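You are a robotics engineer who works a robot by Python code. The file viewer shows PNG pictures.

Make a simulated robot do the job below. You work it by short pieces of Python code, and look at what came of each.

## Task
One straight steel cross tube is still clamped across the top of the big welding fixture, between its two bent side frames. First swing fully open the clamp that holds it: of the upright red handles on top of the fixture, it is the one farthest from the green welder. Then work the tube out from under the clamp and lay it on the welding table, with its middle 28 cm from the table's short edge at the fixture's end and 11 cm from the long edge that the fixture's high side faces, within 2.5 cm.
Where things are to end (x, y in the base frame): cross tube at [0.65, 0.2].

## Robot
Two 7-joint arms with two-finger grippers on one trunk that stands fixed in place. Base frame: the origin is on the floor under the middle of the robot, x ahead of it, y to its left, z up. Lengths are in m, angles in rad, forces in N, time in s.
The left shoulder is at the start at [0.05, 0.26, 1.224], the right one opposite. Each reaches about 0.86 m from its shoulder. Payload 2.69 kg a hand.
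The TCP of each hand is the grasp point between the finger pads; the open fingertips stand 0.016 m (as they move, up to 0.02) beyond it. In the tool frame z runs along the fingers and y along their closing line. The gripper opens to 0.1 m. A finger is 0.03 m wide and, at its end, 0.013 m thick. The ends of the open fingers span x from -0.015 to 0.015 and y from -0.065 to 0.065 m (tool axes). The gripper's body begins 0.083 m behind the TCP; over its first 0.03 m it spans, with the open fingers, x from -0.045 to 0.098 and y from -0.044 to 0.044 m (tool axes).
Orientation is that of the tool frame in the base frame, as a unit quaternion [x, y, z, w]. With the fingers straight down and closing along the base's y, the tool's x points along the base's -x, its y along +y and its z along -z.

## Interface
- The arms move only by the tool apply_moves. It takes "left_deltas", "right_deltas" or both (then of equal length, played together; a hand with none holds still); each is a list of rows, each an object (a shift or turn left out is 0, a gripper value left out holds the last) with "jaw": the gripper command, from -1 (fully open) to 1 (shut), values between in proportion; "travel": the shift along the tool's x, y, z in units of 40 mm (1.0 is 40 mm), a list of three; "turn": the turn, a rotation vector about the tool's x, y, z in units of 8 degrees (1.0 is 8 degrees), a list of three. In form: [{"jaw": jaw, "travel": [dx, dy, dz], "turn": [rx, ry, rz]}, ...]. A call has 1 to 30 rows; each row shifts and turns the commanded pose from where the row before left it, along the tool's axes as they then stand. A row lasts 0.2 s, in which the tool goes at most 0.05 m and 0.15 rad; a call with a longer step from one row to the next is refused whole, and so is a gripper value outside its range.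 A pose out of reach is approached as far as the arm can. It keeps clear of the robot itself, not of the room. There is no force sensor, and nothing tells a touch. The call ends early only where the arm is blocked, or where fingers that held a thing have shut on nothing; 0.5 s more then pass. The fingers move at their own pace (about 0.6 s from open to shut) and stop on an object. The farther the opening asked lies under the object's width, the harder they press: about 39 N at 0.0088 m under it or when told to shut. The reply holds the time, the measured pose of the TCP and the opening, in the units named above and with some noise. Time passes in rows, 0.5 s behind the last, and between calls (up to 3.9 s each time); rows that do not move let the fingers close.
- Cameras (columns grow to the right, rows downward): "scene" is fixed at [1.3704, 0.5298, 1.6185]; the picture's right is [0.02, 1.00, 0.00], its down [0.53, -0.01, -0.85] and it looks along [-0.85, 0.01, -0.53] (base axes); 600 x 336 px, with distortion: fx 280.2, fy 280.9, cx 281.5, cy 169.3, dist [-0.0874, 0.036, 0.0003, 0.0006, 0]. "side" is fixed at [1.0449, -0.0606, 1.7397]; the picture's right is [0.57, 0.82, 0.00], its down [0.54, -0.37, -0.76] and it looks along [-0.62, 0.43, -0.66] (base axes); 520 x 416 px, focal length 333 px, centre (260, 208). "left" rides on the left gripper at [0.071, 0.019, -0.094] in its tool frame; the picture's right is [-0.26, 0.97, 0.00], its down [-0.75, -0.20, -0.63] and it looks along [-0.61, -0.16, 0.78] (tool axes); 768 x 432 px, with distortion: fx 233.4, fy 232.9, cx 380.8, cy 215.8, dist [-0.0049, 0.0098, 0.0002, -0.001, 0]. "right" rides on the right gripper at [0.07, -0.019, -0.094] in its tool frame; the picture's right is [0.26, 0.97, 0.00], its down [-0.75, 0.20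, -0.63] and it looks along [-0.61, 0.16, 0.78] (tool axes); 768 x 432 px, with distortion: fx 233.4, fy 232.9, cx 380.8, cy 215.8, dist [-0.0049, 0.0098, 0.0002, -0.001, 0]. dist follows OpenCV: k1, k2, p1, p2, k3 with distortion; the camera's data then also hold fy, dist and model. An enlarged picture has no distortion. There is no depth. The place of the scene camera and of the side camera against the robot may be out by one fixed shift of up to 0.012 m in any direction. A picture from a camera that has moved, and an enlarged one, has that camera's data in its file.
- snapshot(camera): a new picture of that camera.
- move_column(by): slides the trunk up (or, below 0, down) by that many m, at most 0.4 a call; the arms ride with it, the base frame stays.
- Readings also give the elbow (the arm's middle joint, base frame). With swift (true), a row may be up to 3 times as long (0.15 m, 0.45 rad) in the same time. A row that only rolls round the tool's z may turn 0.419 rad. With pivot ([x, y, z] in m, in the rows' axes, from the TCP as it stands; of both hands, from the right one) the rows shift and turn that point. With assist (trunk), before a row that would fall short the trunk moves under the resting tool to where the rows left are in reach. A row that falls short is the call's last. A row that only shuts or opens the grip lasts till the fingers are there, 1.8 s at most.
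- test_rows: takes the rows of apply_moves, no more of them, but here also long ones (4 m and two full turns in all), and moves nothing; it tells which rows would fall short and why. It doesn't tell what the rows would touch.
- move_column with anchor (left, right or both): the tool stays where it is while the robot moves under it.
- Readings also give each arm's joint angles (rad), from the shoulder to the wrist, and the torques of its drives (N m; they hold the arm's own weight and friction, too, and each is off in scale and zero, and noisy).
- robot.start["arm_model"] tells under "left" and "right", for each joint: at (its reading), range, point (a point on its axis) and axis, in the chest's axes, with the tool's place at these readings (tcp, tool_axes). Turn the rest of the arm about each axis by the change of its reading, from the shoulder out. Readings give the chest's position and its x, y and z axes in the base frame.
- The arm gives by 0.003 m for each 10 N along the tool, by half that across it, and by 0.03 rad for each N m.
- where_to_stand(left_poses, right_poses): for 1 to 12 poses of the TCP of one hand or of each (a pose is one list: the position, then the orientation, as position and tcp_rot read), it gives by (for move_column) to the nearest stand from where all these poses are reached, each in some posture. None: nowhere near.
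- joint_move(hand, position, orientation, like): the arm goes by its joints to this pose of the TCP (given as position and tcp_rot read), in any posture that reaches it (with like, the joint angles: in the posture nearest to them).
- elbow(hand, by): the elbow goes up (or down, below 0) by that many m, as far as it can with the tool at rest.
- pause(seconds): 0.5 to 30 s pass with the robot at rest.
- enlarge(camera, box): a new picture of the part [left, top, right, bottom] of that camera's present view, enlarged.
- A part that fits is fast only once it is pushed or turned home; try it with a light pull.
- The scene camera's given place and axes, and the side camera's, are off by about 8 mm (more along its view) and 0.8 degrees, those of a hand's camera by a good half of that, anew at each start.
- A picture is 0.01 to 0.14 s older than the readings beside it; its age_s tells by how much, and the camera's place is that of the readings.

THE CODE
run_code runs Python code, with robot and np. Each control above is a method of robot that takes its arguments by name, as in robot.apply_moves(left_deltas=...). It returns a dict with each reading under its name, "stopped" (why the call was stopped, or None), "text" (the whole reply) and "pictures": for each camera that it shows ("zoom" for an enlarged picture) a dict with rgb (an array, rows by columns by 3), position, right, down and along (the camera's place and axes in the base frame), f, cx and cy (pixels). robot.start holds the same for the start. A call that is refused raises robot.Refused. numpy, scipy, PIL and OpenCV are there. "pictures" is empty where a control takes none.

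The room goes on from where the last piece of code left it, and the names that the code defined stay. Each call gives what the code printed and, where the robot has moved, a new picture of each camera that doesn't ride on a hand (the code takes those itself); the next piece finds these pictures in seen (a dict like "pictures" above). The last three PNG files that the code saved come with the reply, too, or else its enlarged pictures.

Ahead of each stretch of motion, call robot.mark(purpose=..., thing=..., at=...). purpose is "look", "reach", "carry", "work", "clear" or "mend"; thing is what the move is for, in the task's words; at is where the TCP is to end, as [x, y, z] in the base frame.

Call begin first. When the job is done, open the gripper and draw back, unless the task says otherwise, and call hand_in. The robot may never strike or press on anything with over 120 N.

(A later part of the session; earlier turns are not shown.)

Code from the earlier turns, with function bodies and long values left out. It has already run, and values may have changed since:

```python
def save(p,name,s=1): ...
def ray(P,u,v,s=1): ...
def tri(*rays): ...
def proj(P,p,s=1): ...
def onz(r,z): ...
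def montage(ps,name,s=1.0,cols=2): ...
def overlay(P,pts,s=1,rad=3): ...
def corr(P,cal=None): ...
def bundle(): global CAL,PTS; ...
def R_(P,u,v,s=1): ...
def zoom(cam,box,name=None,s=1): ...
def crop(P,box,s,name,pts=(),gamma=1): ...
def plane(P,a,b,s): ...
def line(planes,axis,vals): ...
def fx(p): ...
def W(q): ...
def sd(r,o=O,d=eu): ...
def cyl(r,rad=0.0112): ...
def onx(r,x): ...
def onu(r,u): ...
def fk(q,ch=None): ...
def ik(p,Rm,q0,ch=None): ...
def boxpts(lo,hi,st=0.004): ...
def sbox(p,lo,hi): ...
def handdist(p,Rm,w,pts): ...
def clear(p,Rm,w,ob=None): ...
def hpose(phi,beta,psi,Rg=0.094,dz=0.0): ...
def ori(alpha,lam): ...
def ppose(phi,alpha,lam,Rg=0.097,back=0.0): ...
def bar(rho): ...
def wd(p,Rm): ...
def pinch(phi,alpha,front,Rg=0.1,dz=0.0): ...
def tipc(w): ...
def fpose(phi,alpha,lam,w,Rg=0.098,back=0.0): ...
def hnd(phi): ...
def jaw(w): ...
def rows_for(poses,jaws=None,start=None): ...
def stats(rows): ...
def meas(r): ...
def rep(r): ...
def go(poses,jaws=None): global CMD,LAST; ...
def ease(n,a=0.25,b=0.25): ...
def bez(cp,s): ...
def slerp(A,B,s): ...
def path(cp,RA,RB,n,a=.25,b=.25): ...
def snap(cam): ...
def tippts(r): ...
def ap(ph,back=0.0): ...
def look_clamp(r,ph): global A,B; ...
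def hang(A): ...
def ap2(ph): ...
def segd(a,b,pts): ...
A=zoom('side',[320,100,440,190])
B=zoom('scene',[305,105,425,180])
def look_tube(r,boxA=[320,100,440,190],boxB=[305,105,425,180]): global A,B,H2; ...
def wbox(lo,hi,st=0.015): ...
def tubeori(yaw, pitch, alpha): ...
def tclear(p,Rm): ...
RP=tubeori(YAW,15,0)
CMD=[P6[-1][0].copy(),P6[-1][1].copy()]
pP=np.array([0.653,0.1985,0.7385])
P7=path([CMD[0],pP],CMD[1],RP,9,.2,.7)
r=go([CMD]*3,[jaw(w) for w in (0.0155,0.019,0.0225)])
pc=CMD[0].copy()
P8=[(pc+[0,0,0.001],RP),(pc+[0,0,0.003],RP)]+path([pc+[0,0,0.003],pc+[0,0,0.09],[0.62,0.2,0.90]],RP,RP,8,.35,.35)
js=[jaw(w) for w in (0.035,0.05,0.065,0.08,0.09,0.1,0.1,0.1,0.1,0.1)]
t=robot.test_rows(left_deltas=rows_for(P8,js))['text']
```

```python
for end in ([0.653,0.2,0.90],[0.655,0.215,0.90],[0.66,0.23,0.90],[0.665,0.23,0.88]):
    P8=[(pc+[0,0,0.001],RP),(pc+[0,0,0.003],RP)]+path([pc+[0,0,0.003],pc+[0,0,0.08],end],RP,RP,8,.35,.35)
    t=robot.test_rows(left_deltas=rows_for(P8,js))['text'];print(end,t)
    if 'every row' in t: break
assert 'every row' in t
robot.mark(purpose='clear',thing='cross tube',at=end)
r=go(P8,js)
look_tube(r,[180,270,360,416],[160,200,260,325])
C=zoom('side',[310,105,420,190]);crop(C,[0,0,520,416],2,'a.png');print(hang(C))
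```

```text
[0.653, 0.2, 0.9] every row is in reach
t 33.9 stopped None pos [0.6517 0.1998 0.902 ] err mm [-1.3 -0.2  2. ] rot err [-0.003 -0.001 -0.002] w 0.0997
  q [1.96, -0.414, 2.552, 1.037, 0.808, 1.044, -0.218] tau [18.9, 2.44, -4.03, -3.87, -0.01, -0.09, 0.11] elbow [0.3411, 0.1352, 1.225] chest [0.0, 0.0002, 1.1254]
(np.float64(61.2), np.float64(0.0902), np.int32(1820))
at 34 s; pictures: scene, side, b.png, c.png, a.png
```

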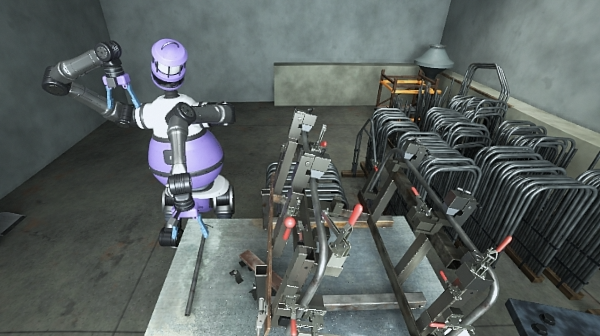

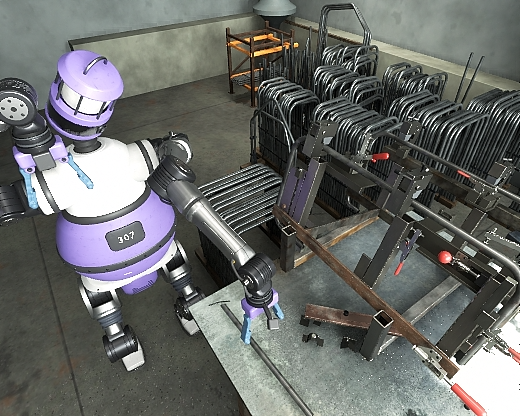

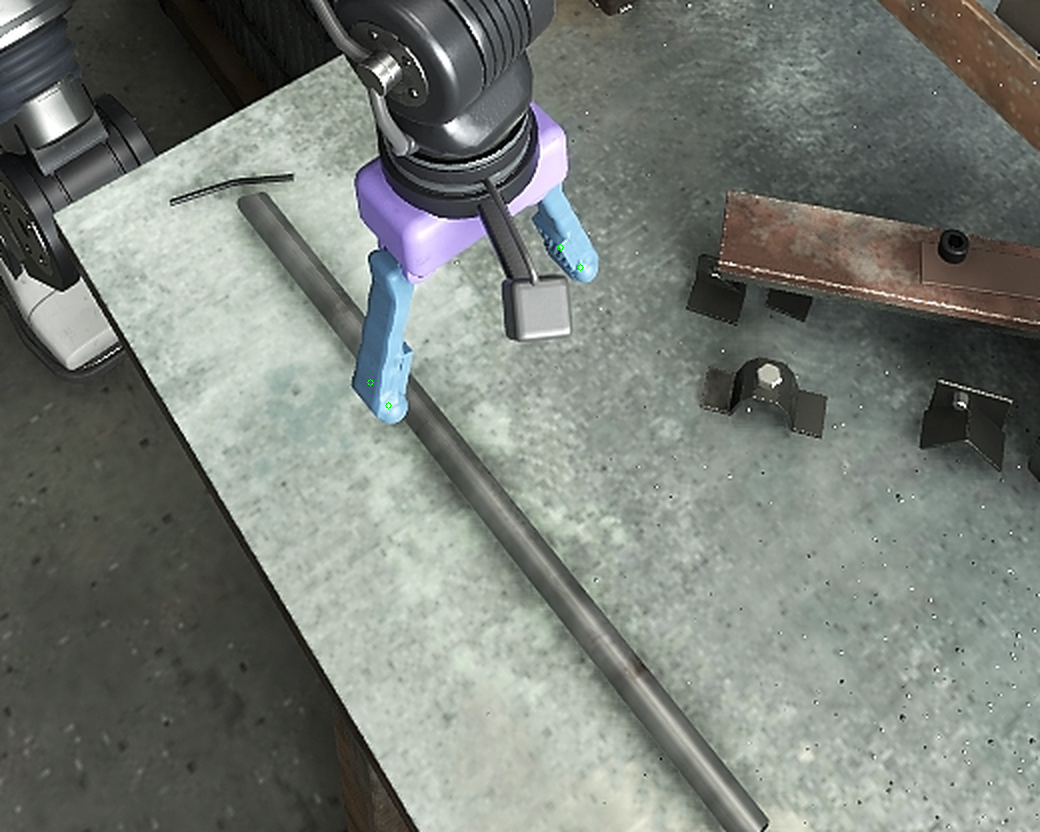

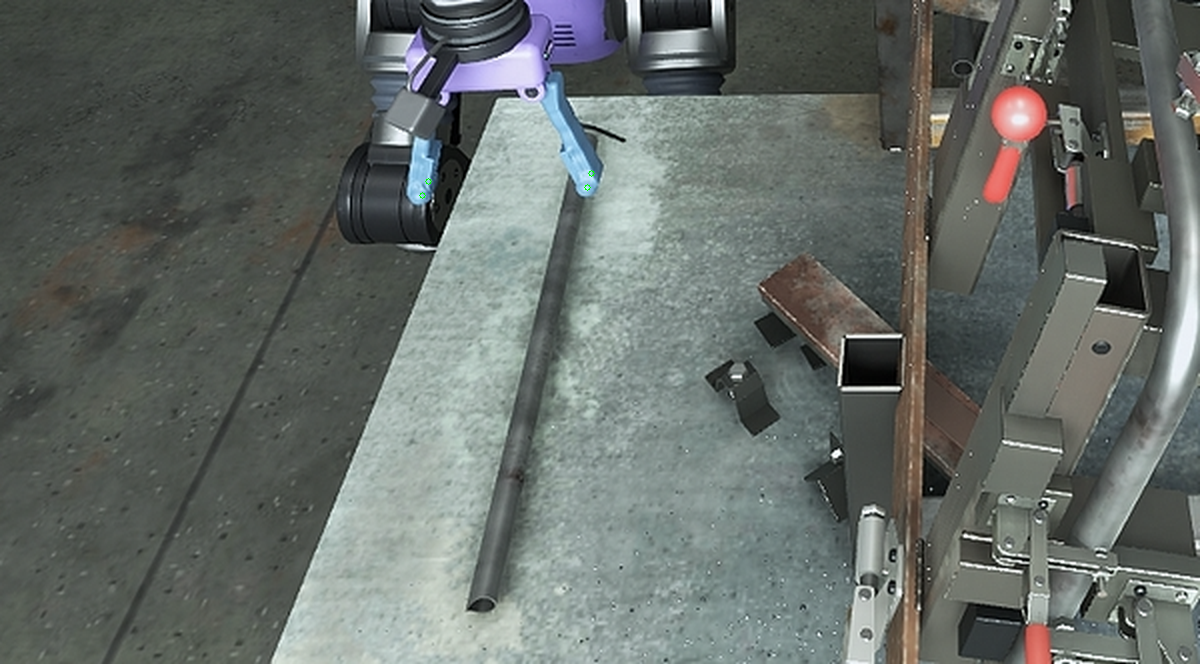

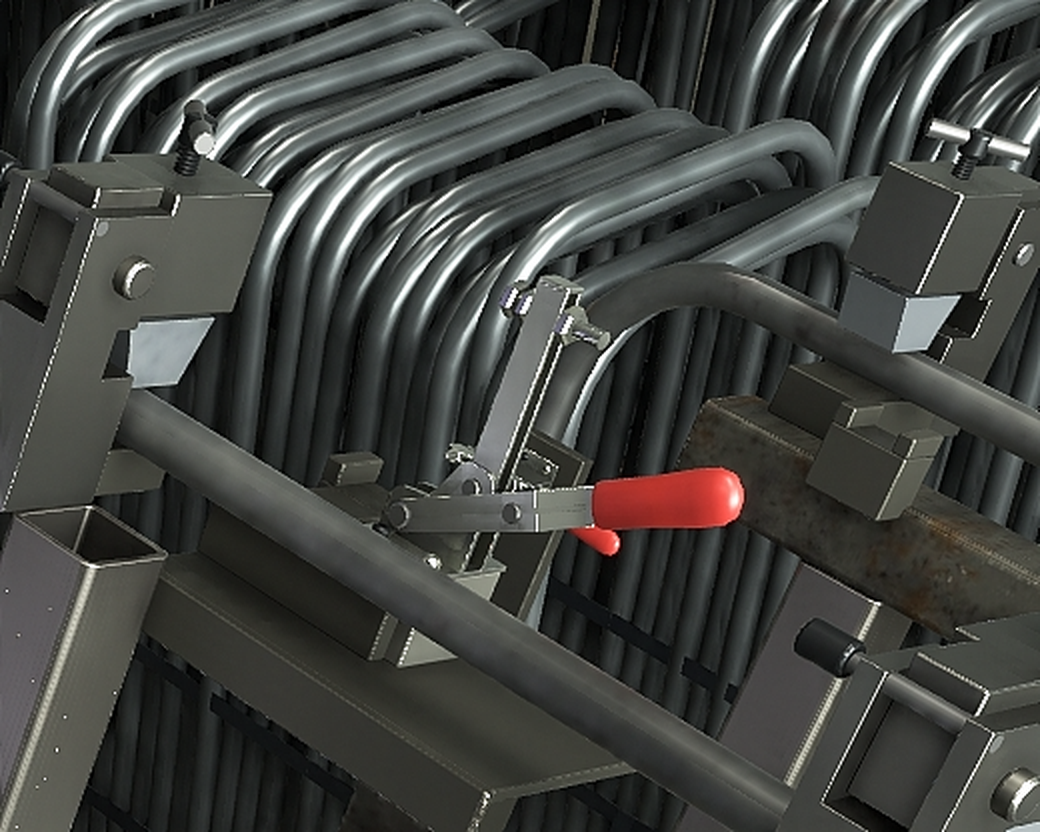

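```python
a=onz(R_(A,250,201,2),0.7295);b=onz(R_(B,482,604,2),0.7295);m=(a+b)/2
print(a,b,np.linalg.norm(a-b),m,'from edges',m[0]-0.370,m[1]-0.085)
```

```text
[0.4349 0.1842 0.7295] [0.8615 0.2097 0.7295] 0.42735315033348703 [0.6482 0.1969 0.7295] from edges 0.27816443832355864 0.11194735206268273
at 34 s; pictures: none, as the robot has not moved
```

Request:
hand_in()

```text
Handed in.
```

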